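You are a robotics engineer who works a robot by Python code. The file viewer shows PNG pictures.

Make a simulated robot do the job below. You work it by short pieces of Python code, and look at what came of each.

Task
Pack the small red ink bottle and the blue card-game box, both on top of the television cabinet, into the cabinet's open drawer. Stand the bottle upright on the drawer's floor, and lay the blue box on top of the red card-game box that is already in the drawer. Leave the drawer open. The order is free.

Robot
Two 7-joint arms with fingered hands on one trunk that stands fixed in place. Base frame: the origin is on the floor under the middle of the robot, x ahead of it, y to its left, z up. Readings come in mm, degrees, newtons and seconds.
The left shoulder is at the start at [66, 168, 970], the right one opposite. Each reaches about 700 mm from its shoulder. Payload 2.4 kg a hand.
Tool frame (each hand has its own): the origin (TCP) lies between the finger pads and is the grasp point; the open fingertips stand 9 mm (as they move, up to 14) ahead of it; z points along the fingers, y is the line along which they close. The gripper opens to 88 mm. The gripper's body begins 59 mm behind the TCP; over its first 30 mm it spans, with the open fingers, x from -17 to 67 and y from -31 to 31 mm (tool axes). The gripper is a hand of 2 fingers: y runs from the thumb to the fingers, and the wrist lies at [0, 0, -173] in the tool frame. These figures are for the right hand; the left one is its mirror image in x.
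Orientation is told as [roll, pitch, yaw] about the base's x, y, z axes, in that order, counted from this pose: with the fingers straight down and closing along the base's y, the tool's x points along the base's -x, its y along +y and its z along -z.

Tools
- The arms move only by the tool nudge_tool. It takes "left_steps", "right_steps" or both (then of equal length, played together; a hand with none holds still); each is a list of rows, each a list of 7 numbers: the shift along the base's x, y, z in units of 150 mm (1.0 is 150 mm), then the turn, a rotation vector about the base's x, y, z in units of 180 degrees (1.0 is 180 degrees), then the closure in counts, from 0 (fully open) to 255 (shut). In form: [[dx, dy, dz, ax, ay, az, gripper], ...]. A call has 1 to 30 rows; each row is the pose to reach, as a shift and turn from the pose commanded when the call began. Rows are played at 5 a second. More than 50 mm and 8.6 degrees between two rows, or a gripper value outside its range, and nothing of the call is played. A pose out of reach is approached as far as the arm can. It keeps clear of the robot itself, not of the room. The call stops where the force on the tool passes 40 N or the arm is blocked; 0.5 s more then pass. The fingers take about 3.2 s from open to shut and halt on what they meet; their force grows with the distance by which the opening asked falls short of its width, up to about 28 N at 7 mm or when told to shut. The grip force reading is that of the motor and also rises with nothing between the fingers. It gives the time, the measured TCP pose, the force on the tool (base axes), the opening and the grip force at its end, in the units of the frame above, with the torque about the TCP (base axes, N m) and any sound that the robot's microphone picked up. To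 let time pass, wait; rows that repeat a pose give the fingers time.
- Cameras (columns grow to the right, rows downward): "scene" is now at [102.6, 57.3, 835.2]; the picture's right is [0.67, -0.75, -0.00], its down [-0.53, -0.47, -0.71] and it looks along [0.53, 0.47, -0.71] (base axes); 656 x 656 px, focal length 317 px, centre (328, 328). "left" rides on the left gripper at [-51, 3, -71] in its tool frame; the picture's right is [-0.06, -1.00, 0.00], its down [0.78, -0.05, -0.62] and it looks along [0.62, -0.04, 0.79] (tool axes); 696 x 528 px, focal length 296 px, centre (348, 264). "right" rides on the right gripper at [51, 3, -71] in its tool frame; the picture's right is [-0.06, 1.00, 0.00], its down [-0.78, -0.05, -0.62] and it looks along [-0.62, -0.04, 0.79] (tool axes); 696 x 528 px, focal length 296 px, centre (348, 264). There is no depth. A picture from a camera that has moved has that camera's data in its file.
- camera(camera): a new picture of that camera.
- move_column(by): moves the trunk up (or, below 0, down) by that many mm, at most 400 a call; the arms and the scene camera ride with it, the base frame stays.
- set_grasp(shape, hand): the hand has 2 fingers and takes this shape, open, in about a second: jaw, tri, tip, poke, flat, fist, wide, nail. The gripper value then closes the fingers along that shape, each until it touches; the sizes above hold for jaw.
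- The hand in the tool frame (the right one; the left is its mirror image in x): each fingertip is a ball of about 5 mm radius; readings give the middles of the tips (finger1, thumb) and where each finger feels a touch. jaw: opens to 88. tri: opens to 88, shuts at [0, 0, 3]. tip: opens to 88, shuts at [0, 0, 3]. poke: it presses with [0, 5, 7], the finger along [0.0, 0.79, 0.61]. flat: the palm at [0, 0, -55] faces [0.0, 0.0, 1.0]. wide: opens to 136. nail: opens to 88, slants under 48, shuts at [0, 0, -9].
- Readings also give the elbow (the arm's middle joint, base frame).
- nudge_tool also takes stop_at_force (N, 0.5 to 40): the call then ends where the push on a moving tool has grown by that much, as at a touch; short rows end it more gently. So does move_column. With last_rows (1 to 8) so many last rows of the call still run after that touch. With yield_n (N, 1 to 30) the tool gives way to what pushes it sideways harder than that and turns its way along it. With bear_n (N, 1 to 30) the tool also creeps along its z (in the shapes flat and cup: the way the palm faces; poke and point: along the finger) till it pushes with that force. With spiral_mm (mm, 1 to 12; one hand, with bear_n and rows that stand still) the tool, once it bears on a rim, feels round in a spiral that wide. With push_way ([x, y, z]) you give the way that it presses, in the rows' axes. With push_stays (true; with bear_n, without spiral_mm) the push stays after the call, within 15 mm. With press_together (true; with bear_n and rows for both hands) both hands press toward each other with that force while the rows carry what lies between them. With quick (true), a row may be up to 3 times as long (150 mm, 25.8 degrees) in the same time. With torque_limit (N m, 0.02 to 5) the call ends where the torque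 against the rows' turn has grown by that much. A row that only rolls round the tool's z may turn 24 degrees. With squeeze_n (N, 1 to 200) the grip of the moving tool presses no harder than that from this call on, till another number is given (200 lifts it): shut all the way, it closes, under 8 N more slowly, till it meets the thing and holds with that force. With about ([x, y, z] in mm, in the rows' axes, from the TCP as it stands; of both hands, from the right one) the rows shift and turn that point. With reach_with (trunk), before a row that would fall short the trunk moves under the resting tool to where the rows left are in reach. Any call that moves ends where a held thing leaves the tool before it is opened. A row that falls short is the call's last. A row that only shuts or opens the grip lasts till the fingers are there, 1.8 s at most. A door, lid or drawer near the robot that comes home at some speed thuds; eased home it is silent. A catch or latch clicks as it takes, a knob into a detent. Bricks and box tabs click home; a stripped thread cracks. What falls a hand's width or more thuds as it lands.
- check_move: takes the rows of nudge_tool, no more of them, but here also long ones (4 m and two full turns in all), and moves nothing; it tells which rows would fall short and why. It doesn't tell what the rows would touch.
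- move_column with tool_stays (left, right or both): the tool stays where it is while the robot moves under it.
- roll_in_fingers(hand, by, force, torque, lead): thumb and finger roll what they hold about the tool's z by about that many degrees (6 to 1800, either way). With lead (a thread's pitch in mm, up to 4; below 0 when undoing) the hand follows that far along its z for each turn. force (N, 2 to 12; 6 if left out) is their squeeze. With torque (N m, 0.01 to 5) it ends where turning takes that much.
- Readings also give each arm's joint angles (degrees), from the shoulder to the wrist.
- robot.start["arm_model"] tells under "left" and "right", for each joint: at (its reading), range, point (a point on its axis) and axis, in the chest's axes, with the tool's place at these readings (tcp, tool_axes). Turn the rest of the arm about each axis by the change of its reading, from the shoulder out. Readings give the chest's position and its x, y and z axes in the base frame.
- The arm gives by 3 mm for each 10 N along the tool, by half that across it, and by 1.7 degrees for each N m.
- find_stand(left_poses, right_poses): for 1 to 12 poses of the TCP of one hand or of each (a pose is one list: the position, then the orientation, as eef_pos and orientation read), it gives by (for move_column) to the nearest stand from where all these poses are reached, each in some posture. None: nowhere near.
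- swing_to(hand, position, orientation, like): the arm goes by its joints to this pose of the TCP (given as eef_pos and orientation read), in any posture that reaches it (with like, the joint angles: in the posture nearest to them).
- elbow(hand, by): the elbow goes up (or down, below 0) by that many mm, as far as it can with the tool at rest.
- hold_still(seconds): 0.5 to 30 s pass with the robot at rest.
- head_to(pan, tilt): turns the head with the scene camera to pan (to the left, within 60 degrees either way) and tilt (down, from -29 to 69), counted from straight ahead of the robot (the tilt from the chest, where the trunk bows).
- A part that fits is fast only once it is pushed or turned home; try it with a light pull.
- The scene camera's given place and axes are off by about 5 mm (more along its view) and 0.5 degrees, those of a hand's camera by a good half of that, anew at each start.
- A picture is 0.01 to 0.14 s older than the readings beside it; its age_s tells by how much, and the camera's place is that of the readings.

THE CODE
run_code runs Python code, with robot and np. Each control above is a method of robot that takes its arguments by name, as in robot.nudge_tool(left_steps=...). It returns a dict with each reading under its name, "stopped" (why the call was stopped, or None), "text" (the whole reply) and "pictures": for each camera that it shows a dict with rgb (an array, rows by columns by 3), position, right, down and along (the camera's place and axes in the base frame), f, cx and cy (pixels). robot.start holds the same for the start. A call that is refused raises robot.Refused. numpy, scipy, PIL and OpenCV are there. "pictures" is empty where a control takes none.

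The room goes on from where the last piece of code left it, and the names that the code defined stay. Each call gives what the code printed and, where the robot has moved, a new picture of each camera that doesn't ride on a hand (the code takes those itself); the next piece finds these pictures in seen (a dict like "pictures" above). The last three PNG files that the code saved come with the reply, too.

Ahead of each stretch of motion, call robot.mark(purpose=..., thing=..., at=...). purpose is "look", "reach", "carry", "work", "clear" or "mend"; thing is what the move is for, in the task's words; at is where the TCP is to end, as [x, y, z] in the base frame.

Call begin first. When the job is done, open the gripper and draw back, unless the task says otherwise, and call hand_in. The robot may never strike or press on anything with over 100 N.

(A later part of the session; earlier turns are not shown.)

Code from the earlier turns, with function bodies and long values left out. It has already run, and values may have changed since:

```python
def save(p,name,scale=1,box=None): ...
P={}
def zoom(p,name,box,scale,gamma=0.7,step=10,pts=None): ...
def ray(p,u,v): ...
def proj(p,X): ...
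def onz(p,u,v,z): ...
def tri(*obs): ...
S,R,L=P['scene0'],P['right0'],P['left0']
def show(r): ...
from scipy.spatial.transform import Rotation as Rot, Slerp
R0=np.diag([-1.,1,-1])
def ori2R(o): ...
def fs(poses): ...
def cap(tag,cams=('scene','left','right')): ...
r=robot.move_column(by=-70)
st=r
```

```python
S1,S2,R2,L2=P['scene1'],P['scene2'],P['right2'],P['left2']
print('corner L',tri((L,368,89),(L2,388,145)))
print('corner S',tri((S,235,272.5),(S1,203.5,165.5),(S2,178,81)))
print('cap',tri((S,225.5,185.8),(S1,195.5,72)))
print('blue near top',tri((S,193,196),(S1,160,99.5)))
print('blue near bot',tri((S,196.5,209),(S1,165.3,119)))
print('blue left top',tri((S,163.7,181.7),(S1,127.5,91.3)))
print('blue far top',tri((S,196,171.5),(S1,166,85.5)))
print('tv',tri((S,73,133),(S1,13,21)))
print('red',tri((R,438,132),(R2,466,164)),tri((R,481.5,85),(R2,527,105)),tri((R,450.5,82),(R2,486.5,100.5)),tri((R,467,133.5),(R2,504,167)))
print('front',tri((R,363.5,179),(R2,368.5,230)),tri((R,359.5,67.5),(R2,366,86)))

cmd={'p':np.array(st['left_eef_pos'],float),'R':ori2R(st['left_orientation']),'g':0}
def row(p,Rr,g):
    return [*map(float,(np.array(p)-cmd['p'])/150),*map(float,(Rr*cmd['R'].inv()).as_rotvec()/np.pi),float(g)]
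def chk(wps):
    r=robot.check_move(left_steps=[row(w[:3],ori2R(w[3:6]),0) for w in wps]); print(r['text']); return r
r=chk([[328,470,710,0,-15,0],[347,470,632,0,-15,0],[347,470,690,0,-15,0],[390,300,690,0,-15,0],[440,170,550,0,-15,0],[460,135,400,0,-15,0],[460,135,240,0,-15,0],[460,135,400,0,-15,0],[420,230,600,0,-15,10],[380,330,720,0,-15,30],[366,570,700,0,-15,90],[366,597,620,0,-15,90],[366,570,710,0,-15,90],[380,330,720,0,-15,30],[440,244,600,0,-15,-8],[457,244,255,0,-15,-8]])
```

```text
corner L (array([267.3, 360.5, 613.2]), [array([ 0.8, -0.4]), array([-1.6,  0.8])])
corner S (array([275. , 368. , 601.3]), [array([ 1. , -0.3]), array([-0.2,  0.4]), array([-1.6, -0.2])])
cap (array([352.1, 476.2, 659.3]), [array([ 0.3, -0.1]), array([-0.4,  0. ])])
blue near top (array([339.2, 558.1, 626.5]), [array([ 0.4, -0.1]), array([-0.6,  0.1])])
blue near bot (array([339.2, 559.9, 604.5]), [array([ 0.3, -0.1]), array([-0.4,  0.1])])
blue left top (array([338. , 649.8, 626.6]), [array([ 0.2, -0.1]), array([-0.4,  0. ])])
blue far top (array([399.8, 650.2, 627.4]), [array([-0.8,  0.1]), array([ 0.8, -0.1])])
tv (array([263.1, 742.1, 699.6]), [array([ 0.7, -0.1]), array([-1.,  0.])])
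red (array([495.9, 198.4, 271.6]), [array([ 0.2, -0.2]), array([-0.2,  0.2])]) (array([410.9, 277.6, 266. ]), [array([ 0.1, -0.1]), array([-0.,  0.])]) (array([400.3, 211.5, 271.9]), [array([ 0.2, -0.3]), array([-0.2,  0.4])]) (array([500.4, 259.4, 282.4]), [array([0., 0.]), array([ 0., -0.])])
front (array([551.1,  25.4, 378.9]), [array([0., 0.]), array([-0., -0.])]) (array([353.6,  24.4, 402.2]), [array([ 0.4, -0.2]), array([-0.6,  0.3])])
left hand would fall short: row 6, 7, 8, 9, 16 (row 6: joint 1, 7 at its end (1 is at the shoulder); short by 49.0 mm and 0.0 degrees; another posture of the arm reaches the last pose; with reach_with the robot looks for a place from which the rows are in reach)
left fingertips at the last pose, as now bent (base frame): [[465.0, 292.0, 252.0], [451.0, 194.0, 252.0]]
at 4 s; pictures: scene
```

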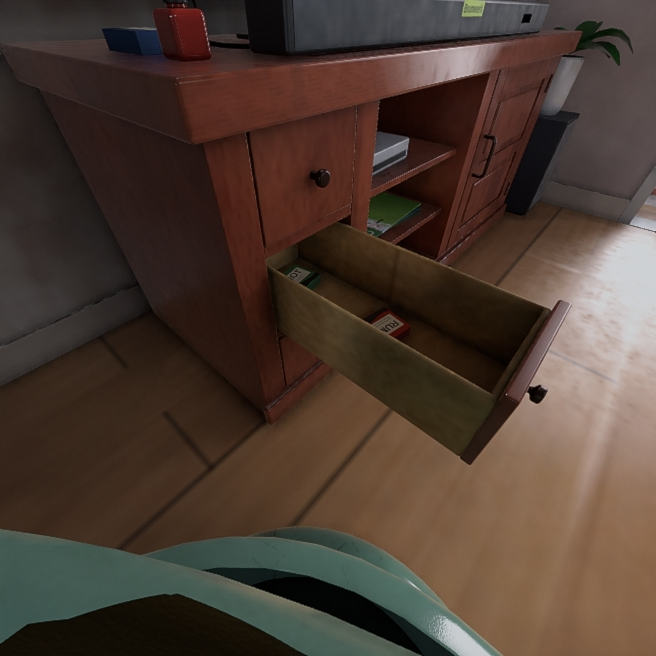

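```python
from scipy.optimize import least_squares
AM=robot.start['arm_model']['left']
q0=np.array(AM['at']);rng=np.array(AM['range']);PT=np.array(AM['point']);AX=np.array(AM['axis']);AX/=np.linalg.norm(AX,axis=1)[:,None]
TA=np.array(AM['tool_axes']).T
def fk(q,s=None):
    s=s or st
    C=np.array(s['chest axes']).T;cp=np.array(s['chest position'])
    Rm=np.eye(3);t=np.zeros(3);pts=[]
    for i in range(7):
        pts.append(C@(Rm@PT[i]+t)+cp)
        Ri=Rot.from_rotvec(AX[i]*np.radians(q[i]-q0[i])).as_matrix()
        t=t+Rm@(PT[i]-Ri@PT[i]);Rm=Rm@Ri
    return C@(Rm@np.array(AM['tcp'])+t)+cp,C@Rm@TA,np.array(pts)
p,Rm,pts=fk(st['left_joint angles']);print(p.round(1),Rm.round(2),pts.round(0))
def ik(pose,qi,ez=None,w=0.01):
    Rt=ori2R(pose[3:6]).as_matrix()@R0
    def f(q):
        p,Rm,pts=fk(q)
        e=[*(p-pose[:3]),*(300*Rot.from_matrix(Rm@Rt.T).as_rotvec()),*(w*(q-qi))]
        if ez is not None: e.append(0.1*(pts[3][2]-ez))
        return e
    s=least_squares(f,np.clip(qi,rng[:,0]+.1,rng[:,1]-.1),bounds=(rng[:,0],rng[:,1]))
    return s.x,np.linalg.norm(s.fun[:6]),fk(s.x)[2][3]
np.set_printoptions(suppress=True,linewidth=160)
for pose in [[328,472,705,0,-15,0],[349,472,632,0,-15,0],[390,300,690,0,-15,0],[460,135,400,0,-15,0],[460,135,250,0,-15,0],[366,600,620,0,-15,90],[366,580,700,0,-15,90],[457,244,265,0,-15,-8]]:
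    print(pose)
    for ez in (550,650,700,730,760,800):
        q,e,el=ik(np.array(pose,float),np.array([30,60,20,90,100,-90,100.]),ez)
        print('  ',ez,q.round(0),round(e,1),el.round(0))
```

```text
[262.1 381.8 706.5] [[-1.  0.  0.]
 [ 0.  1. -0.]
 [-0. -0. -1.]] [[116. 104. 766.]
 [116. 168. 766.]
 [ 87. 244. 762.]
 [ 44. 430. 765.]
 [117. 433. 806.]
 [262. 382. 880.]
 [262. 382. 825.]]
[328, 472, 705, 0, -15, 0]
   550 [ -10.   72.   72.  105.   83. -115.   87.] 1.9 [ 91. 434. 712.]
   650 [ -10.   72.   72.  104.   84. -115.   87.] 0.8 [ 91. 434. 714.]
   700 [ -11.   72.   73.  104.   84. -115.   87.] 0.2 [ 92. 434. 714.]
   730 [ -25.   73.   83.  104.   87. -110.   88.] 0.0 [ 80. 435. 729.]
   760 [ -53.   73.  103.  104.   93. -102.   88.] 0.0 [ 62. 435. 759.]
   800 [-66.  72. 112. 104.  96. -97.  87.] 0.0 [ 55. 433. 775.]
[349, 472, 632, 0, -15, 0]
   550 [  12.   60.   49.  106.   67. -115.   81.] 1.1 [112. 413. 647.]
   650 [  11.   60.   50.  105.   68. -114.   82.] 0.0 [111. 414. 650.]
   700 [ -17.   69.   63.  105.   80. -100.   86.] 0.0 [ 78. 429. 700.]
   730 [-37.  71.  76. 105.  85. -92.  87.] 0.0 [ 66. 433. 729.]
   760 [-60.  72.  91. 105.  91. -84.  88.] 0.0 [ 59. 434. 759.]
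   800 [-66.  72.  96. 105.  92. -82.  88.] 0.0 [ 58. 434. 767.]
[390, 300, 690, 0, -15, 0]
   550 [  54.   71.    1.  128.   85. -115.  129.] 1.9 [186. 424. 705.]
   650 [  55.   71.   -0.  128.   86. -115.  130.] 0.7 [186. 424. 706.]
   700 [  55.   71.   -1.  128.   86. -115.  130.] 0.1 [186. 424. 707.]
   730 [  56.   77.   -5.  128.   89. -108.  130.] 0.0 [173. 431. 730.]
   760 [  67.   85.  -20.  128.   92. -100.  130.] 0.0 [159. 437. 759.]
   800 [ 170.   87. -127.  127.   95.  -94.  130.] 0.2 [148. 437. 786.]
[460, 135, 400, 0, -15, 0]
   550 [ 44.  31. -41. 105.  27. -88. 133.] 0.0 [222. 294. 550.]
   650 [ 79.  45. -90. 105.  45. -68. 159.] 0.0 [292. 338. 649.]
   700 [  98.   41. -115.  105.   51.  -57.  171.] 0.0 [324. 329. 699.]
   730 [ 100.   41. -118.  105.   51.  -55.  172.] 0.5 [328. 326. 706.]
   760 [ 100.   41. -118.  105.   52.  -55.  172.] 1.0 [329. 326. 707.]
   800 [ 101.   40. -119.  105.   52.  -55.  172.] 1.8 [330. 325. 708.]
[460, 135, 250, 0, -15, 0]
   550 [ 51.  26. -68.  68.  29. -52. 140.] 0.0 [247. 266. 549.]
   650 [  80.   24. -122.   68.   46.  -35.  172.] 0.4 [324. 258. 616.]
   700 [  80.   24. -123.   68.   46.  -35.  172.] 1.1 [325. 257. 617.]
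   730 [  80.   24. -123.   68.   47.  -34.  172.] 1.4 [325. 257. 618.]
   760 [  81.   24. -123.   68.   47.  -34.  172.] 1.8 [326. 257. 618.]
   800 [  81.   24. -124.   68.   47.  -34.  172.] 2.3 [326. 257. 619.]
[366, 600, 620, 0, -15, 90]
   550 [  66.   45.   39.   69.  -12. -115.  116.] 1.2 [255. 372. 653.]
   650 [  57.   55.   29.   68.   11. -115.  130.] 0.2 [217. 397. 661.]
   700 [  43.   71.   14.   68.   44. -106.  148.] 0.0 [169. 427. 700.]
   730 [ 37.  80.   6.  68.  59. -99. 154.] 0.0 [153. 435. 730.]
   760 [ 36.  88.  -5.  68.  71. -91. 157.] 0.0 [145. 438. 760.]
   800 [ 19.  98.  -4.  68.  86. -81. 160.] 0.0 [145. 436. 800.]
[366, 580, 700, 0, -15, 90]
   550 [ -66.   92.  112.   71.   67. -107.  157.] 0.3 [153. 437. 777.]
   650 [ -66.   92.  112.   71.   67. -107.  157.] 0.2 [153. 437. 777.]
   700 [ -66.   93.  112.   71.   67. -107.  157.] 0.1 [153. 437. 777.]
   730 [ -66.   93.  112.   71.   67. -107.  157.] 0.1 [153. 437. 777.]
   760 [ -66.   93.  112.   71.   67. -107.  157.] 0.0 [153. 437. 777.]
   800 [  16.   96.   20.   71.   76. -101.  159.] 0.0 [145. 436. 800.]
[457, 244, 265, 0, -15, -8]
   550 [ 38.  35. -40.  71.  37. -52. 104.] 0.0 [199. 310. 550.]
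   650 [  85.   39. -128.   71.   54.  -22.  151.] 0.0 [305. 322. 647.]
   700 [  93.   32. -147.   71.   47.  -14.  172.] 0.4 [330. 300. 664.]
   730 [  93.   32. -147.   72.   47.  -14.  172.] 0.7 [331. 300. 665.]
   760 [  93.   32. -147.   72.   48.  -14.  172.] 1.0 [331. 300. 665.]
   800 [  93.   32. -147.   72.   48.  -14.  172.] 1.5 [331. 300. 666.]
at 4 s; pictures: none, as the robot has not moved
```

```python
def jpath(qa,qb,n=10):
    for s in np.linspace(0,1,n+1):
        p,Rm,pts=fk(np.array(qa)*(1-s)+np.array(qb)*s)
        print(round(s,2),p.round(0),Rot.from_matrix(Rm@R0).as_euler('xyz',degrees=True).round(0),pts[3].round(0))
q,e,el=ik(np.array([331,472,698,0,-15,0.]),np.array(st['left_joint angles']),712);print(q.round(1),e,el)
jpath(st['left_joint angles'],q)
qpre=q
```

```text
[ -11.3   72.    71.6  104.5   83.3 -113.5   87.2] 0.007735141318033054 [ 90.39754554 433.58097187 712.73580735]
0.0 [262. 382. 707.] [-0. -0. -0.] [ 44. 430. 765.]
0.1 [269. 391. 706.] [-0. -2.  0.] [ 46. 431. 758.]
0.2 [277. 401. 705.] [-1. -4.  0.] [ 49. 431. 751.]
0.3 [284. 410. 705.] [-1. -6.  1.] [ 53. 432. 744.]
0.4 [291. 419. 704.] [-1. -8.  1.] [ 57. 432. 738.]
0.5 [298. 428. 703.] [-1. -9.  1.] [ 62. 433. 733.]
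0.6 [305. 437. 702.] [ -1. -11.   1.] [ 67. 433. 728.]
0.7 [311. 446. 701.] [ -1. -12.   1.] [ 72. 433. 723.]
0.8 [318. 455. 700.] [ -1. -13.   0.] [ 78. 433. 719.]
0.9 [325. 464. 699.] [ -0. -14.   0.] [ 84. 433. 716.]
1.0 [331. 472. 698.] [  0. -15.   0.] [ 90. 434. 713.]
at 4 s; pictures: none, as the robot has not moved
```

```python
def brief(r):
    global st
    st=r
    print('\n'.join(l for l in r['text'].split('\n') if not l.startswith(('right_','chest axes','head'))))
    print('stopped:',r['stopped'])
robot.mark(purpose='reach',thing='small red ink bottle',at=[349,472,632])
r=robot.swing_to(hand='left',position=[331,472,698],orientation=[0,-15,0],like=[float(x) for x in qpre]); brief(r)
cmd={'p':np.array([331,472,698.]),'R':ori2R([0,-15,0]),'g':0}
cap('3')
save(P['left3'],'a.png',1.5)
r=chk([[349,472,632,0,-15,0],[349,460,665,0,-15,0],[380,300,665,0,-15,0],[440,170,550,0,-15,0],[460,135,400,0,-15,0],[460,135,240,0,-15,0],[460,135,400,0,-15,0],[420,230,600,0,-15,10],[380,330,670,0,-15,30],[366,570,680,0,-15,90],[366,597,620,0,-15,90],[366,570,660,0,-15,90],[370,330,660,0,-15,30],[440,244,600,0,-15,-8],[457,244,255,0,-15,-8]])
```

```text
time: 6.0
left_eef_pos: [330.8, 470.6, 697.4]
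left_orientation: [0.0, -14.8, 0.2]
left_ft_force: [-1.1, 0.1, -0.1]
left_torque: [-0.01, -0.01, 0.03]
left_finger_gap: 87.8
left_grip_force: 0.0
left_shape: jaw
left_fingertips: [[-0.4, 48.5, 2.6], [0.2, -49.9, 2.8]]
left_joint angles: [-12.5, 72.1, 73.2, 105.0, 83.8, -113.7, 87.7]
left_elbow: [86.8, 429.9, 715.1]
trunk travel left (down, up): [-2.0, 847.0]
chest position: [99.3, 0.8, 771.9]
stopped: None
left hand would fall short: row 5, 6, 7, 8, 15 (row 5: joint 1, 7 at its end (1 is at the shoulder); short by 54.0 mm and 0.0 degrees; another posture of the arm reaches the last pose; with reach_with the robot looks for a place from which the rows are in reach)
left fingertips at the last pose, as now bent (base frame): [[465.0, 292.0, 252.0], [451.0, 194.0, 252.0]]
at 6 s; pictures: scene, a.png
```

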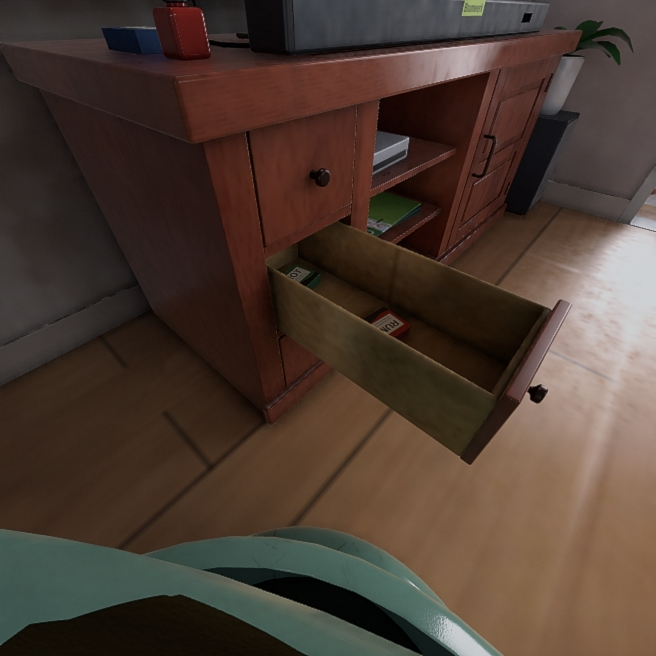

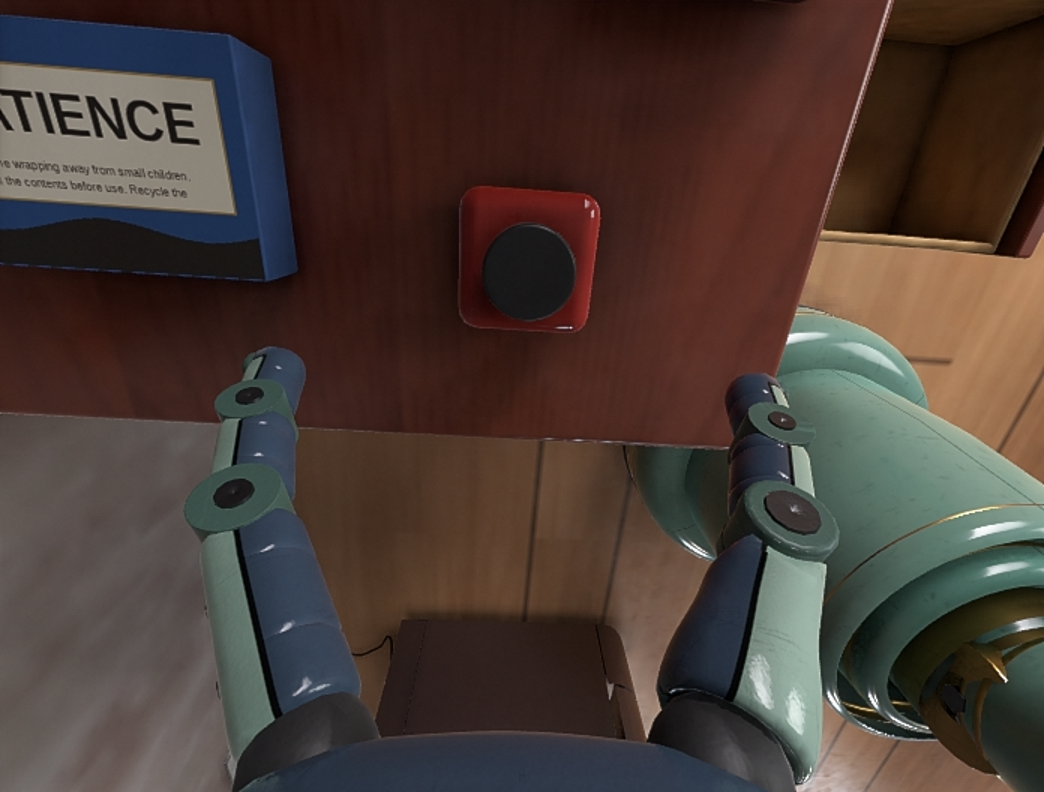

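```python
L3=P['left3']
k=1/1.5
print('cap',tri((L3,529.5*k,272*k),(S,225.5,185.8),(S1,195.5,72)))
print('cap',onz(L3,529.5*k,272*k,662),onz(L3,483*k,270*k,662),onz(L3,576*k,274*k,662))
for z in (643,):
    print([onz(L3,u*k,v*k,z).round(1) for u,v in [(460,205),(459,310),(600,212),(587,318),(478,186),(585,193),(475,327),(572,333)]])
print('blue',tri((L3,265*k,281*k),(S,193,196),(S1,160,99.5)),tri((L3,298*k,271*k),(S,196.5,209),(S1,165.3,119)))
for z in (628,):
    print([onz(L3,u*k,v*k,z).round(1) for u,v in [(265,281),(228,34),(0,15),(0,264)]])
for z in (607,):
    print([onz(L3,u*k,v*k,z).round(1) for u,v in [(298,271),(271,59),(0,412),(720,448),(785,360),(890,5),(800,2)]])
print('drawer front near outer top',tri((L3,1031*k,257*k),(S,462,473),(R2,366,86),(L,583,22)))
print('floor corner far',tri((L3,951*k,46*k),(S,469,421),(R,374.5,151.5)))
print('near wall inner',tri((L3,991*k,243*k),(S,447,463),(R,373,73)))
```

```text
cap (array([347.4, 469.4, 661.2]), [array([ 1.2, -3. ]), array([0.1, 0.8]), array([-1.3, -1.2])])
cap [346.42089288 469.80298855 662.        ] [346.19019859 481.74091284 662.        ] [346.6531424  457.78458435 662.        ]
[array([361. , 489.9, 643. ]), array([331.2, 489.9, 643. ]), array([361.7, 450.1, 643. ]), array([331. , 450.1, 643. ]), array([366.1, 484.9, 643. ]), array([366.3, 455. , 643. ]), array([326.1, 484.9, 643. ]), array([326. , 454.3, 643. ])]
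blue (array([335.9, 553.9, 628.3]), [array([ 2.6, -4.5]), array([-0.4,  0.1]), array([-1.9, -0.9])]) (array([335.4, 553.4, 606.9]), [array([ 1. , -2.4]), array([-0. ,  0.4]), array([-1.3, -0.8])])
[array([333.6, 555.7, 628. ]), array([399.7, 554.8, 628. ]), array([399.8, 614.3, 628. ]), array([333.9, 639.6, 628. ])]
[array([334.1, 554.1, 607. ]), array([399.4, 553.8, 607. ]), array([268.2, 686.3, 607. ]), array([267.5, 376.7, 607. ]), array([310.2, 359.7, 607. ]), array([426. , 361.7, 607. ]), array([424.8, 390. , 607. ])]
drawer front near outer top (array([349.6,  28.7, 389.7]), [array([ 1.5, -0.8]), array([3.1, 1.5]), array([ 2.7, -5.7]), array([-0., -3.])])
floor corner far (array([532.5,  57.9, 252.3]), [array([-0.1, -1.7]), array([ 1.4, -0.4]), array([ 0.3, -1.7])])
near wall inner (array([360.8,  50.6, 369.4]), [array([ 0.5, -2.9]), array([2.9, 0.6]), array([ 1.7, -3.7])])
at 6 s; pictures: none, as the robot has not moved
```

```python
from scipy.interpolate import PchipInterpolator
def plan(wps,speed=120,rspeed=35,g=None,nmin=3,gspan=(0,1)):
    # smooth path from the commanded pose through waypoints [x,y,z,r,p,y]
    o0=cmd['R'].as_euler('xyz',degrees=True)
    W=np.array([[*cmd['p'],*o0]]+[list(w[:6]) for w in wps],float)
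    d=np.maximum(np.linalg.norm(np.diff(W[:,:3],axis=0),axis=1)/speed,np.linalg.norm(np.diff(W[:,3:],axis=0),axis=1)/rspeed)
    T=np.r_[0,np.cumsum(d)];f=PchipInterpolator(T,W)
    n=max(nmin,int(np.ceil(T[-1]*5))+2)
    v=np.ones(n); v[0]=v[-1]=0.35
    if n>3: v[1]=v[-2]=0.7
    s=np.cumsum(v)/v.sum()
    Q=f(s*T[-1]); g1=cmd['g'] if g is None else g
    G=cmd['g']+(g1-cmd['g'])*np.clip((s-gspan[0])/(gspan[1]-gspan[0]),0,1)
    return Q,G
def rows_of(Q,G): return [row(q[:3],ori2R(q[3:]),round(g)) for q,g in zip(Q,G)]
def play(Q,G,**kw):
    r=robot.nudge_tool(left_steps=rows_of(Q,G),**kw); brief(r)
    if r['stopped']:
        cmd.update(p=np.array(r['left_eef_pos'],float),R=ori2R(r['left_orientation']),g=round(G[-1]))
    else: cmd.update(p=np.array(Q[-1][:3],float),R=ori2R(Q[-1][3:]),g=round(G[-1]))
    return r
def grip(g,n=1,**kw):
    r=robot.nudge_tool(left_steps=[[0,0,0,0,0,0,g]]*n,**kw); cmd['g']=g; brief(r); return r
cmd.update(p=np.array(st['left_eef_pos'],float),R=ori2R(st['left_orientation']))
robot.mark(purpose='reach',thing='small red ink bottle',at=[346,470,629])
r=play(*plan([[346,470,629,0,-15,0]],speed=80,g=70))
cap('4',('left',)); save(P['left4'],'a.png',1.5)
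```

```text
time: 7.9
left_eef_pos: [346.7, 471.5, 628.2]
left_orientation: [-0.1, -15.1, 0.0]
left_ft_force: [0.4, 0.3, -0.9]
left_torque: [0.05, -0.01, -0.01]
left_finger_gap: 62.5
left_grip_force: 0.1
left_shape: jaw
left_fingertips: [[-0.2, 36.5, 3.9], [0.2, -37.1, 2.9]]
left_joint angles: [-17.3, 67.8, 64.1, 106.4, 79.9, -100.1, 86.1]
left_elbow: [72.3, 426.3, 698.2]
left joints allow a turn about the tool's z of: [250.0, -80.0]
trunk travel left (down, up): [-2.0, 847.0]
chest position: [99.3, 0.8, 771.7]
stopped: None
at 8 s; pictures: scene, a.png
```

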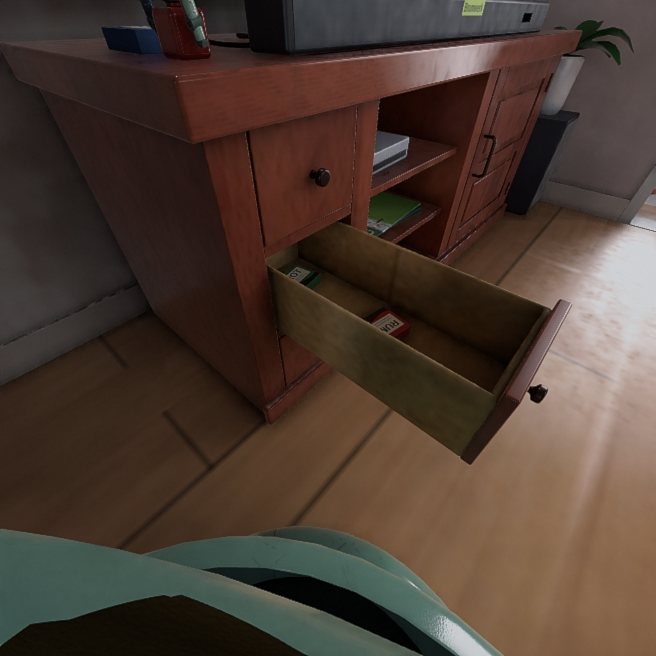

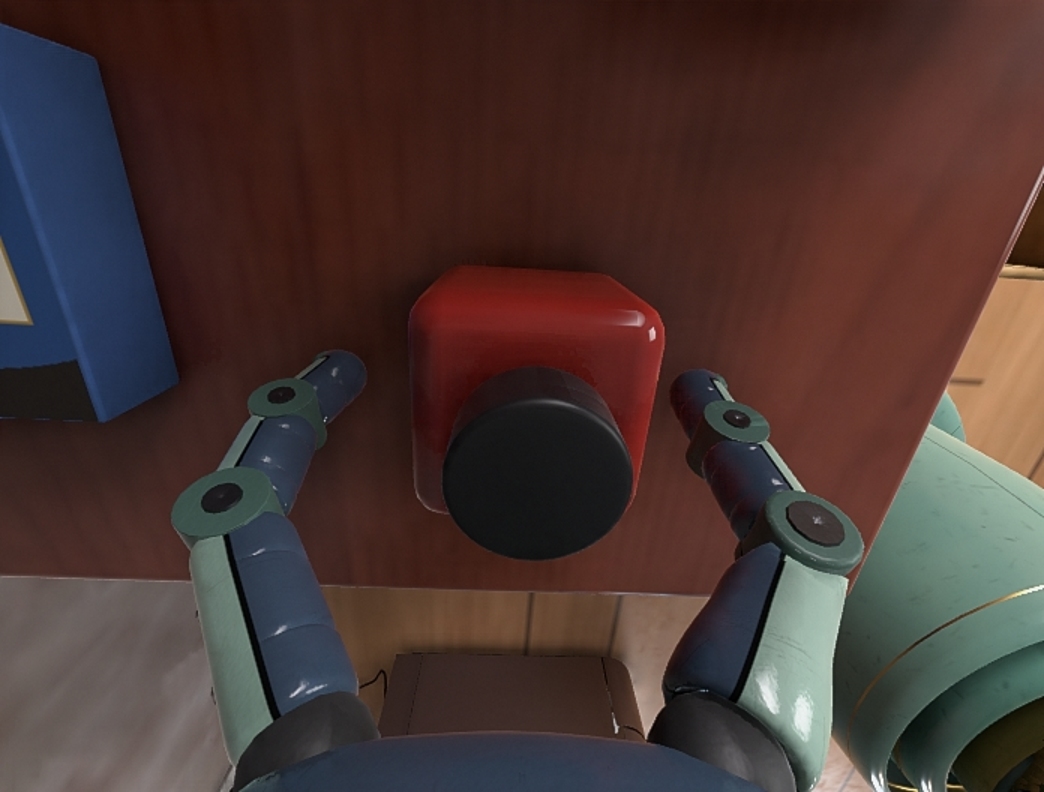

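```python
L4=P['left4']
print('cap',tri((L3,529.5*k,272*k),(L4,538*k,479*k)))
print('blue',tri((L3,265*k,281*k),(L4,101*k,422*k)),tri((L3,298*k,271*k),(L4,179*k,381*k)),tri((L3,271*k,59*k),(L4,96*k,57*k)))
r=robot.nudge_tool(left_steps=[[0,-2/150,0,0,0,0,100],[0,-2/150,0,0,0,0,255]],squeeze_n=14);brief(r)
cmd['p']=cmd['p']+[0,-2,0];cmd['g']=255
cap('5',('left',)); save(P['left5'],'a.png',1.5)
for zz in (645,655):
    r=chk([[346,460,zz,0,-15,0],[370,320,zz,0,-15,0],[410,240,580,0,-15,0],[447,135,420,0,-15,0],[447,135,260,0,-15,0]])
```

```text
cap (array([346.7, 469.8, 663.8]), [array([ 0.3, -0. ]), array([-0.7,  0. ])])
blue (array([333.5, 554.6, 629.4]), [array([0.8, 0.7]), array([-1.6, -1. ])]) (array([334.2, 553.2, 608.7]), [array([0.4, 0.4]), array([-0.7, -0.5])]) (array([398.9, 553.6, 607.3]), [array([0.2, 0.9]), array([-0.7, -1.5])])
time: 10.1
left_eef_pos: [347.8, 469.9, 628.3]
left_orientation: [-0.2, -15.1, 0.0]
left_ft_force: [-0.3, 0.1, 0.2]
left_torque: [0.01, 0.0, 0.04]
left_finger_gap: 34.1
left_grip_force: 14.5
left_shape: jaw
left_fingertips: [[0.5, 21.9, 3.7], [-0.2, -22.8, 3.0]]
left_touch: [[-0.6, 20.5, 2.8], [0.3, -20.8, 3.3]]
left_joint angles: [-17.3, 67.8, 63.9, 106.9, 79.9, -100.0, 86.7]
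left_elbow: [72.3, 426.3, 698.2]
left joints allow a turn about the tool's z of: [260.0, -80.0]
trunk travel left (down, up): [-2.0, 847.0]
chest position: [99.4, 0.8, 771.7]
stopped: None
left hand would fall short: row 4, 5 (row 4: joint 1, 7 at its end (1 is at the shoulder); short by 43.0 mm and 0.0 degrees; another posture of the arm reaches the last pose; with reach_with the robot looks for a place from which the rows are in reach)
left fingertips at the last pose, as now bent (base frame): [[448.0, 158.0, 258.0], [448.0, 113.0, 258.0]]
left hand would fall short: row 4, 5 (row 4: joint 1, 7 at its end (1 is at the shoulder); short by 43.0 mm and 0.0 degrees; another posture of the arm reaches the last pose; with reach_with the robot looks for a place from which the rows are in reach)
left fingertips at the last pose, as now bent (base frame): [[448.0, 158.0, 258.0], [448.0, 113.0, 258.0]]
at 10 s; pictures: scene, a.png
```

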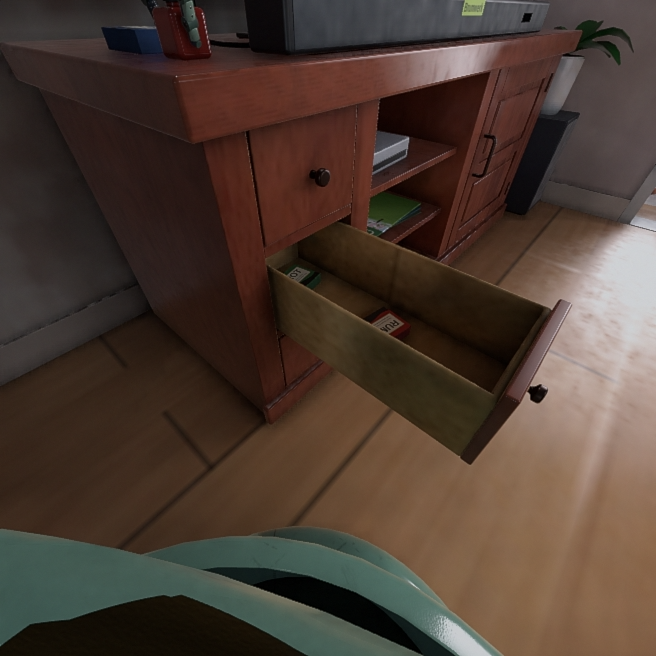

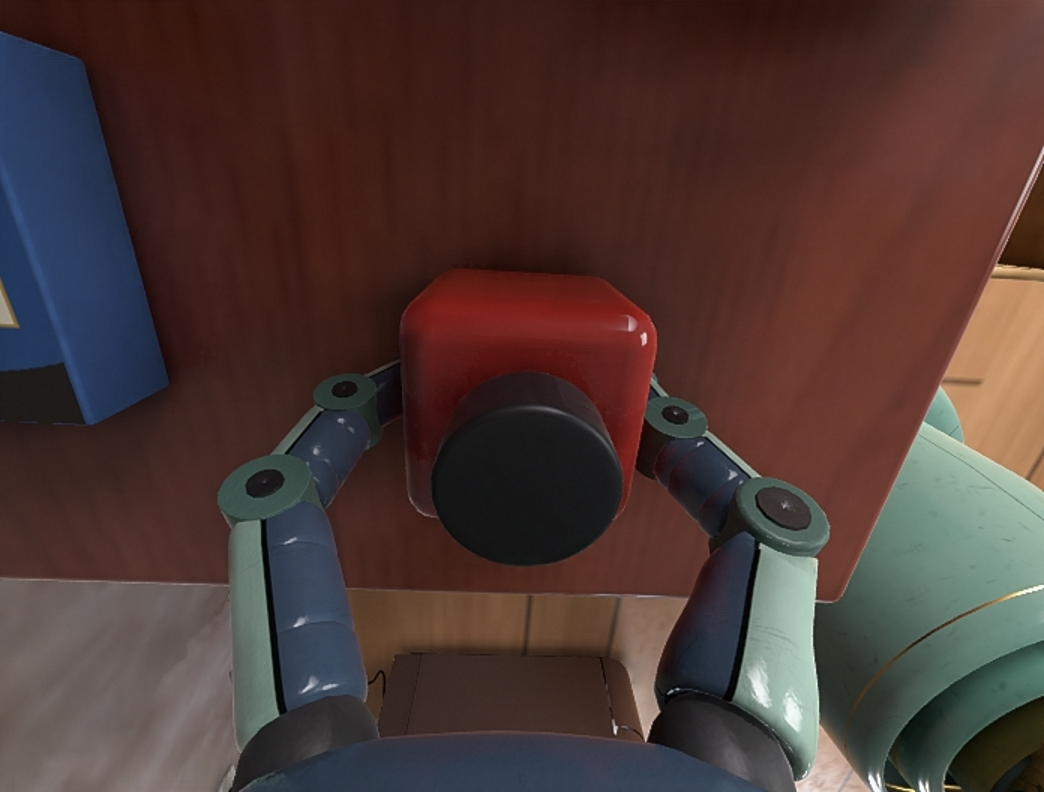

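```python
BOX={'top':([268,360,568],[1600,905,608]),'body':([288,382,0],[1580,900,570]),'near':([350,40,240],[360,400,374]),'far':([533,40,240],[543,400,374]),'front':([348,25,235],[548,52,393]),'bar':([423,390,608],[1300,462,668])}
def dbox(p,b): return np.linalg.norm(np.maximum(0,np.maximum(np.array(b[0])-p,p-np.array(b[1]))),axis=-1)
def clear(q):
    p,Rm,pts=fk(q); out={}
    for nm,a,b in (('up',pts[1],pts[3]),('fore',pts[3],pts[4]),('fore2',pts[4],pts[5]),('hand',pts[5],p-Rm[:,2]*60)):
        X=np.linspace(a,b,20)
        d={k_:dbox(X,B).min() for k_,B in BOX.items()}; kk=min(d,key=d.get); out[nm]=(kk,int(d[kk]))
    return out
def ik6(pose,j6,qi=np.array([40,40,-10,100,40,-100,120.])):
    Rt=ori2R(pose[3:6]).as_matrix()@R0
    def f(q):
        p,Rm,pts=fk(q)
        return [*(p-pose[:3]),*(300*Rot.from_matrix(Rm@Rt.T).as_rotvec()),*(0.001*(q-qi)),0.1*(q[4]-j6)]
    s=least_squares(f,qi,bounds=(rng[:,0],rng[:,1]))
    return s.x,np.linalg.norm(s.fun[:6]),fk(s.x)[2][3]
for pose in [[380,280,660,0,-15,0],[420,200,560,0,-15,0],[452,130,420,0,-15,0],[452,130,272,0,-15,0],[452,200,500,0,-15,-8],[452,238,420,0,-15,-8],[452,238,350,0,-15,-8],[452,238,282,0,-15,-8]]:
    print(pose)
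    for j5 in (-15,0,15,30,45,60,80):
        q,e,el=ik6(np.array(pose,float),j5)
        print('  ',j5,q.round(0),round(e,1),el.round(0),clear(q))
```

```text
122), 'hand': ('bar', 134)}
   80 [  47.   67.    3.  134.   82. -115.  133.] 0.0 [183. 416. 681.] {'up': ('top', 111), 'fore': ('top', 109), 'fore2': ('top', 123), 'hand': ('bar', 134)}
[420, 200, 560, 0, -15, 0]
   -15 [  47.   44.  -19.  131.   51. -115.  134.] 0.3 [223. 348. 593.] {'up': ('top', 47), 'fore': ('top', 34), 'fore2': ('top', 56), 'hand': ('top', 160)}
   0 [  47.   44.  -19.  131.   51. -115.  134.] 0.2 [223. 348. 593.] {'up': ('top', 46), 'fore': ('top', 34), 'fore2': ('top', 56), 'hand': ('top', 160)}
   15 [  47.   44.  -19.  131.   51. -115.  134.] 0.2 [223. 348. 593.] {'up': ('top', 46), 'fore': ('top', 34), 'fore2': ('top', 56), 'hand': ('top', 160)}
   30 [  47.   44.  -19.  131.   51. -115.  134.] 0.1 [223. 348. 593.] {'up': ('top', 46), 'fore': ('top', 34), 'fore2': ('top', 56), 'hand': ('top', 160)}
   45 [  47.   44.  -19.  131.   51. -115.  134.] 0.0 [223. 348. 593.] {'up': ('top', 46), 'fore': ('top', 34), 'fore2': ('top', 56), 'hand': ('top', 160)}
   60 [  59.   58.  -36.  131.   60. -101.  144.] 0.0 [226. 387. 651.] {'up': ('top', 59), 'fore': ('top', 52), 'fore2': ('top', 66), 'hand': ('top', 160)}
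   80 [ 152.   56. -147.  131.   76.  -54.  163.] 0.0 [256. 382. 852.] {'up': ('top', 228), 'fore': ('bar', 192), 'fore2': ('bar', 178), 'hand': ('top', 160)}
[452, 130, 420, 0, -15, 0]
   -15 [ 29. -16.   4. 110. -15. -99.  81.] 0.0 [171.  96. 509.] {'up': ('front', 216), 'fore': ('front', 163), 'fore2': ('front', 161), 'hand': ('front', 115)}
   0 [  30.    1.   -9.  110.    0. -102.   99.] 0.0 [175. 169. 500.] {'up': ('near', 215), 'fore': ('near', 165), 'fore2': ('near', 164), 'hand': ('front', 115)}
   15 [ 34.  18. -23. 110.  15. -99. 117.] 0.0 [193. 239. 515.] {'up': ('top', 152), 'fore': ('top', 149), 'fore2': ('top', 159), 'hand': ('front', 115)}
   30 [ 46.  34. -43. 110.  30. -91. 136.] 0.0 [226. 302. 557.] {'up': ('top', 72), 'fore': ('top', 72), 'fore2': ('top', 108), 'hand': ('front', 115)}
   45 [ 75.  46. -83. 110.  45. -75. 158.] 0.0 [283. 341. 642.] {'up': ('top', 39), 'fore': ('top', 39), 'fore2': ('top', 78), 'hand': ('front', 115)}
   60 [ 100.   43. -114.  110.   52.  -60.  172.] 0.0 [323. 333. 708.] {'up': ('top', 104), 'fore': ('top', 95), 'fore2': ('top', 100), 'hand': ('front', 115)}
   80 [ 100.   43. -114.  110.   52.  -60.  172.] 0.1 [323. 333. 709.] {'up': ('top', 104), 'fore': ('top', 95), 'fore2': ('top', 101), 'hand': ('front', 115)}
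[452, 130, 272, 0, -15, 0]
   -15 [ 28. -17.  14.  78. -15. -65.  79.] 0.0 [168.  96. 508.] {'up': ('front', 218), 'fore': ('front', 138), 'fore2': ('near', 72), 'hand': ('near', 62)}
   0 [ 28.   2. -10.  78.   0. -68. 101.] 0.0 [167. 171. 498.] {'up': ('top', 220), 'fore': ('near', 139), 'fore2': ('near', 70), 'hand': ('near', 62)}
   15 [ 35.  19. -37.  78.  15. -65. 122.] 0.0 [194. 239. 515.] {'up': ('top', 151), 'fore': ('near', 132), 'fore2': ('near', 74), 'hand': ('near', 62)}
   30 [ 54.  31. -72.  78.  30. -57. 146.] 0.0 [249. 284. 560.] {'up': ('top', 78), 'fore': ('top', 78), 'fore2': ('near', 80), 'hand': ('near', 62)}
   45 [  80.   29. -116.   78.   42.  -42.  172.] 0.0 [318. 277. 622.] {'up': ('top', 83), 'fore': ('top', 83), 'fore2': ('near', 80), 'hand': ('near', 62)}
   60 [  80.   29. -116.   78.   42.  -42.  172.] 0.1 [318. 277. 622.] {'up': ('top', 83), 'fore': ('top', 83), 'fore2': ('near', 80), 'hand': ('near', 62)}
   80 [  80.   29. -117.   78.   42.  -42.  172.] 0.2 [318. 277. 622.] {'up': ('top', 83), 'fore': ('top', 83), 'fore2': ('near', 80), 'hand': ('near', 62)}
[452, 200, 500, 0, -15, -8]
   -15 [  37.   20.   -5.  119.   24. -115.   98.] 0.3 [206. 257. 526.] {'up': ('top', 126), 'fore': ('top', 112), 'fore2': ('top', 114), 'hand': ('top', 155)}
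   0 [  37.   20.   -5.  119.   24. -115.   98.] 0.2 [206. 258. 526.] {'up': ('top', 126), 'fore': ('top', 112), 'fore2': ('top', 114), 'hand': ('top', 155)}
   15 [  37.   20.   -5.  119.   25. -115.   98.] 0.1 [207. 258. 526.] {'up': ('top', 126), 'fore': ('top', 112), 'fore2': ('top', 113), 'hand': ('top', 155)}
   30 [  38.   26.   -9.  119.   30. -112.  104.] 0.0 [207. 281. 536.] {'up': ('top', 105), 'fore': ('top', 92), 'fore2': ('top', 97), 'hand': ('top', 155)}
   45 [  45.   44.  -25.  119.   45. -100.  121.] 0.0 [215. 345. 586.] {'up': ('top', 55), 'fore': ('top', 36), 'fore2': ('top', 50), 'hand': ('top', 155)}
   60 [ 79.  63. -73. 119.  60. -76. 139.] 0.0 [244. 395. 691.] {'up': ('top', 86), 'fore': ('top', 71), 'fore2': ('top', 71), 'hand': ('top', 155)}
   80 [ 139.   49. -147.  119.   70.  -43.  156.] 0.1 [293. 362. 827.] {'up': ('bar', 207), 'fore': ('bar', 148), 'fore2': ('bar', 140), 'hand': ('top', 155)}
[452, 238, 420, 0, -15, -8]
   -15 [  40.  -18.   34.  108.  -15. -100.   45.] 0.0 [215.  97. 522.] {'up': ('front', 191), 'fore': ('near', 166), 'fore2': ('top', 115), 'hand': ('top', 115)}
   0 [  32.   -4.   20.  108.    0. -103.   62.] 0.0 [187. 158. 503.] {'up': ('near', 207), 'fore': ('near', 162), 'fore2': ('top', 115), 'hand': ('top', 115)}
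   15 [  29.   12.    7.  108.   15. -100.   80.] 0.0 [171. 226. 506.] {'up': ('top', 176), 'fore': ('top', 135), 'fore2': ('top', 115), 'hand': ('top', 115)}
   30 [ 29.  30.  -8. 108.  30. -93.  98.] 0.0 [168. 299. 534.] {'up': ('top', 121), 'fore': ('top', 79), 'fore2': ('top', 78), 'hand': ('top', 115)}
   45 [ 40.  52. -34. 108.  45. -78. 118.] 0.0 [190. 369. 600.] {'up': ('top', 77), 'fore': ('top', 17), 'fore2': ('top', 18), 'hand': ('top', 115)}
   60 [ 116.   56. -136.  108.   59.  -40.  150.] 0.0 [282. 382. 756.] {'up': ('top', 147), 'fore': ('top', 90), 'fore2': ('top', 69), 'hand': ('top', 115)}
   80 [ 119.   54. -140.  108.   59.  -38.  152.] 0.1 [288. 377. 764.] {'up': ('top', 155), 'fore': ('top', 97), 'fore2': ('top', 73), 'hand': ('top', 115)}
[452, 238, 350, 0, -15, -8]
   -15 [ 39. -20.  41.  95. -15. -85.  41.] 0.0 [210.  90. 522.] {'up': ('front', 193), 'fore': ('near', 148), 'fore2': ('top', 126), 'hand': ('near', 83)}
   0 [ 30.  -5.  21.  95.   0. -87.  60.] 0.0 [174. 153. 500.] {'up': ('near', 216), 'fore': ('near', 149), 'fore2': ('top', 126), 'hand': ('near', 83)}
   15 [ 26.  12.   4.  95.  15. -85.  79.] 0.0 [158. 227. 503.] {'up': ('top', 184), 'fore': ('top', 148), 'fore2': ('top', 126), 'hand': ('near', 83)}
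   30 [ 28.  32. -17.  95.  30. -76. 100.] 0.0 [165. 304. 536.] {'up': ('top', 121), 'fore': ('top', 87), 'fore2': ('top', 87), 'hand': ('near', 83)}
   45 [ 50.  53. -59.  95.  45. -59. 124.] 0.0 [212. 369. 612.] {'up': ('top', 56), 'fore': ('top', 11), 'fore2': ('top', 16), 'hand': ('near', 83)}
   60 [  96.   52. -124.   95.   52.  -36.  150.] 0.0 [286. 367. 699.] {'up': ('top', 91), 'fore': ('top', 33), 'fore2': ('top', 32), 'hand': ('near', 83)}
   80 [  97.   52. -125.   95.   52.  -36.  150.] 0.2 [287. 367. 700.] {'up': ('top', 91), 'fore': ('top', 34), 'fore2': ('top', 32), 'hand': ('near', 83)}
[452, 238, 282, 0, -15, -8]
   -15 [ 41. -19.  49.  79. -15. -69.  39.] 0.0 [216.  99. 522.] {'up': ('front', 190), 'fore': ('near', 129), 'fore2': ('near', 84), 'hand': ('near', 65)}
   0 [ 31.  -5.  24.  79.   0. -71.  58.] 0.0 [179. 155. 501.] {'up': ('near', 213), 'fore': ('near', 135), 'fore2': ('near', 79), 'hand': ('near', 65)}
   15 [ 27.  12.   1.  79.  15. -69.  78.] 0.0 [163. 223. 504.] {'up': ('top', 183), 'fore': ('near', 145), 'fore2': ('near', 80), 'hand': ('near', 65)}
   30 [ 31.  30. -25.  79.  30. -61.  98.] 0.0 [176. 294. 533.] {'up': ('top', 118), 'fore': ('body', 101), 'fore2': ('near', 84), 'hand': ('near', 65)}
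   45 [ 55.  47. -73.  79.  45. -45. 124.] 0.0 [231. 345. 596.] {'up': ('top', 39), 'fore': ('top', 23), 'fore2': ('top', 41), 'hand': ('near', 65)}
   60 [  82.   45. -118.   79.   51.  -29.  148.] 0.1 [290. 340. 649.] {'up': ('top', 45), 'fore': ('top', 28), 'fore2': ('top', 35), 'hand': ('near', 65)}
   80 [  83.   45. -119.   78.   51.  -29.  148.] 0.2 [290. 340. 649.] {'up': ('top', 46), 'fore': ('top', 28), 'fore2': ('top', 35), 'hand': ('near', 65)}
at 10 s; pictures: none, as the robot has not moved
```

```python
def jclear(qa,qb,n=20,verbose=False):
    m={};tilt=0;tc=1e9
    for s in np.linspace(0,1,n+1):
        q=np.array(qa)*(1-s)+np.array(qb)*s
        c=clear(q);p,Rm,pts=fk(q)
        for k_,v in c.items():
            if k_ not in m or v[1]<m[k_][1]: m[k_]=v
        up=Rm@(ori2R([0,-15,0]).as_matrix()@R0).T@[0,0,1]
        tilt=max(tilt,np.degrees(np.arccos(min(1,up[2]))))
        tc=min(tc,min(dbox(p,B) for B in BOX.values()))
        if verbose: print(round(s,2),p.round(0),Rot.from_matrix(Rm@R0).as_euler('xyz',degrees=True).round(0),pts[3].round(0),c)
    return m,round(tilt,1),round(tc)
for A in ([300,290,660],[320,280,660],[340,270,660],[320,310,660]):
    for ez in (690,720,750):
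        qa,e,el=ik(np.array(A+[0,-15,0.]),np.array(st['left_joint angles']),ez)
        print(A,ez,qa.round(0),round(e,1),el.round(0))
        for j5 in (12,20):
            qb,e,el=ik6(np.array([440,135,435,0,-15,0.]),j5)
            print('    ',qb.round(0),el.round(0),jclear(qa,qb))
```

```text
[300, 290, 660] 690 [   2.   70.   53.  144.   94. -112.  131.] 15.0 [104. 428. 690.]
     [  31.   14.  -18.  115.   12. -104.  113.] [181. 226. 508.] ({'up': ('top', 140), 'fore': ('top', 65), 'fore2': ('top', 38), 'hand': ('top', 47)}, np.float64(8.2), 45)
     [  35.   23.  -26.  115.   20. -101.  123.] [194. 263. 523.] ({'up': ('top', 118), 'fore': ('top', 53), 'fore2': ('top', 34), 'hand': ('top', 56)}, np.float64(9.1), 52)
[300, 290, 660] 720 [ -20.   73.   70.  144.   95. -104.  130.] 15.0 [ 86. 434. 720.]
     [  31.   14.  -18.  115.   12. -104.  113.] [181. 226. 508.] ({'up': ('top', 158), 'fore': ('top', 84), 'fore2': ('top', 34), 'hand': ('top', 17)}, np.float64(7.5), 17)
     [  35.   23.  -26.  115.   20. -101.  123.] [194. 263. 523.] ({'up': ('top', 127), 'fore': ('top', 67), 'fore2': ('top', 33), 'hand': ('top', 28)}, np.float64(8.9), 28)
[300, 290, 660] 750 [-46.  75.  92. 144.  97. -96. 129.] 15.0 [ 72. 435. 750.]
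     [  31.   14.  -18.  115.   12. -104.  113.] [181. 226. 508.] ({'up': ('top', 168), 'fore': ('top', 105), 'fore2': ('top', 23), 'hand': ('top', 0)}, np.float64(7.9), 0)
     [  35.   23.  -26.  115.   20. -101.  123.] [194. 263. 523.] ({'up': ('top', 130), 'fore': ('top', 83), 'fore2': ('top', 27), 'hand': ('top', 0)}, np.float64(9.3), 0)
[320, 280, 660] 690 [  17.   71.   36.  144.   91. -112.  135.] 7.1 [130. 428. 690.]
     [  31.   14.  -18.  115.   12. -104.  113.] [181. 226. 508.] ({'up': ('top', 119), 'fore': ('top', 47), 'fore2': ('top', 36), 'hand': ('top', 73)}, np.float64(7.4), 69)
     [  35.   23.  -26.  115.   20. -101.  123.] [194. 263. 523.] ({'up': ('top', 105), 'fore': ('top', 39), 'fore2': ('top', 34), 'hand': ('top', 79)}, np.float64(7.7), 73)
[320, 280, 660] 720 [  -3.   77.   51.  144.   93. -104.  135.] 7.1 [113. 435. 720.]
     [  31.   14.  -18.  115.   12. -104.  113.] [181. 226. 508.] ({'up': ('top', 141), 'fore': ('top', 66), 'fore2': ('top', 36), 'hand': ('top', 44)}, np.float64(6.2), 44)
     [  35.   23.  -26.  115.   20. -101.  123.] [194. 263. 523.] ({'up': ('top', 119), 'fore': ('top', 53), 'fore2': ('top', 34), 'hand': ('top', 53)}, np.float64(7.3), 52)
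[320, 280, 660] 750 [-35.  80.  80. 144.  94. -97. 134.] 7.1 [100. 438. 750.]
     [  31.   14.  -18.  115.   12. -104.  113.] [181. 226. 508.] ({'up': ('top', 163), 'fore': ('top', 93), 'fore2': ('top', 28), 'hand': ('top', 0)}, np.float64(6.2), 0)
     [  35.   23.  -26.  115.   20. -101.  123.] [194. 263. 523.] ({'up': ('top', 128), 'fore': ('top', 73), 'fore2': ('top', 29), 'hand': ('top', 12)}, np.float64(7.5), 10)
[340, 270, 660] 690 [  32.   71.   19.  143.   88. -113.  139.] 0.0 [153. 426. 690.]
     [  31.   14.  -18.  115.   12. -104.  113.] [181. 226. 508.] ({'up': ('top', 95), 'fore': ('top', 31), 'fore2': ('top', 31), 'hand': ('top', 99)}, np.float64(6.9), 92)
     [  35.   23.  -26.  115.   20. -101.  123.] [194. 263. 523.] ({'up': ('top', 88), 'fore': ('top', 28), 'fore2': ('top', 28), 'hand': ('top', 102)}, np.float64(6.5), 93)
[340, 270, 660] 720 [  21.   78.   26.  143.   90. -104.  139.] 0.0 [138. 434. 720.]
     [  31.   14.  -18.  115.   12. -104.  113.] [181. 226. 508.] ({'up': ('top', 111), 'fore': ('top', 39), 'fore2': ('top', 34), 'hand': ('top', 81)}, np.float64(6.4), 78)
     [  35.   23.  -26.  115.   20. -101.  123.] [194. 263. 523.] ({'up': ('top', 99), 'fore': ('top', 33), 'fore2': ('top', 30), 'hand': ('top', 86)}, np.float64(6.2), 82)
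[340, 270, 660] 750 [ -9.  84.  53. 143.  92. -97. 139.] 0.0 [125. 438. 750.]
     [  31.   14.  -18.  115.   12. -104.  113.] [181. 226. 508.] ({'up': ('top', 144), 'fore': ('top', 69), 'fore2': ('top', 34), 'hand': ('top', 35)}, np.float64(4.3), 35)
     [  35.   23.  -26.  115.   20. -101.  123.] [194. 263. 523.] ({'up': ('top', 120), 'fore': ('top', 56), 'fore2': ('top', 31), 'hand': ('top', 45)}, np.float64(5.6), 44)
[320, 310, 660] 690 [  -1.   69.   53.  142.   90. -110.  127.] 0.0 [101. 428. 690.]
     [  31.   14.  -18.  115.   12. -104.  113.] [181. 226. 508.] ({'up': ('top', 143), 'fore': ('top', 67), 'fore2': ('top', 35), 'hand': ('top', 36)}, np.float64(6.9), 33)
     [  35.   23.  -26.  115.   20. -101.  123.] [194. 263. 523.] ({'up': ('top', 120), 'fore': ('top', 55), 'fore2': ('top', 33), 'hand': ('top', 45)}, np.float64(7.9), 40)
[320, 310, 660] 720 [ -22.   73.   69.  142.   92. -102.  127.] 0.0 [ 85. 433. 720.]
     [  31.   14.  -18.  115.   12. -104.  113.] [181. 226. 508.] ({'up': ('top', 159), 'fore': ('top', 86), 'fore2': ('top', 30), 'hand': ('top', 9)}, np.float64(6.8), 6)
     [  35.   23.  -26.  115.   20. -101.  123.] [194. 263. 523.] ({'up': ('top', 127), 'fore': ('top', 68), 'fore2': ('top', 31), 'hand': ('top', 20)}, np.float64(8.1), 17)
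[320, 310, 660] 750 [-47.  74.  91. 142.  94. -95. 126.] 0.0 [ 72. 435. 750.]
     [  31.   14.  -18.  115.   12. -104.  113.] [181. 226. 508.] ({'up': ('top', 168), 'fore': ('top', 106), 'fore2': ('top', 20), 'hand': ('top', 0)}, np.float64(7.6), 0)
     [  35.   23.  -26.  115.   20. -101.  123.] [194. 263. 523.] ({'up': ('top', 130), 'fore': ('top', 84), 'fore2': ('top', 24), 'hand': ('top', 0)}, np.float64(8.8), 0)
at 10 s; pictures: none, as the robot has not moved
```

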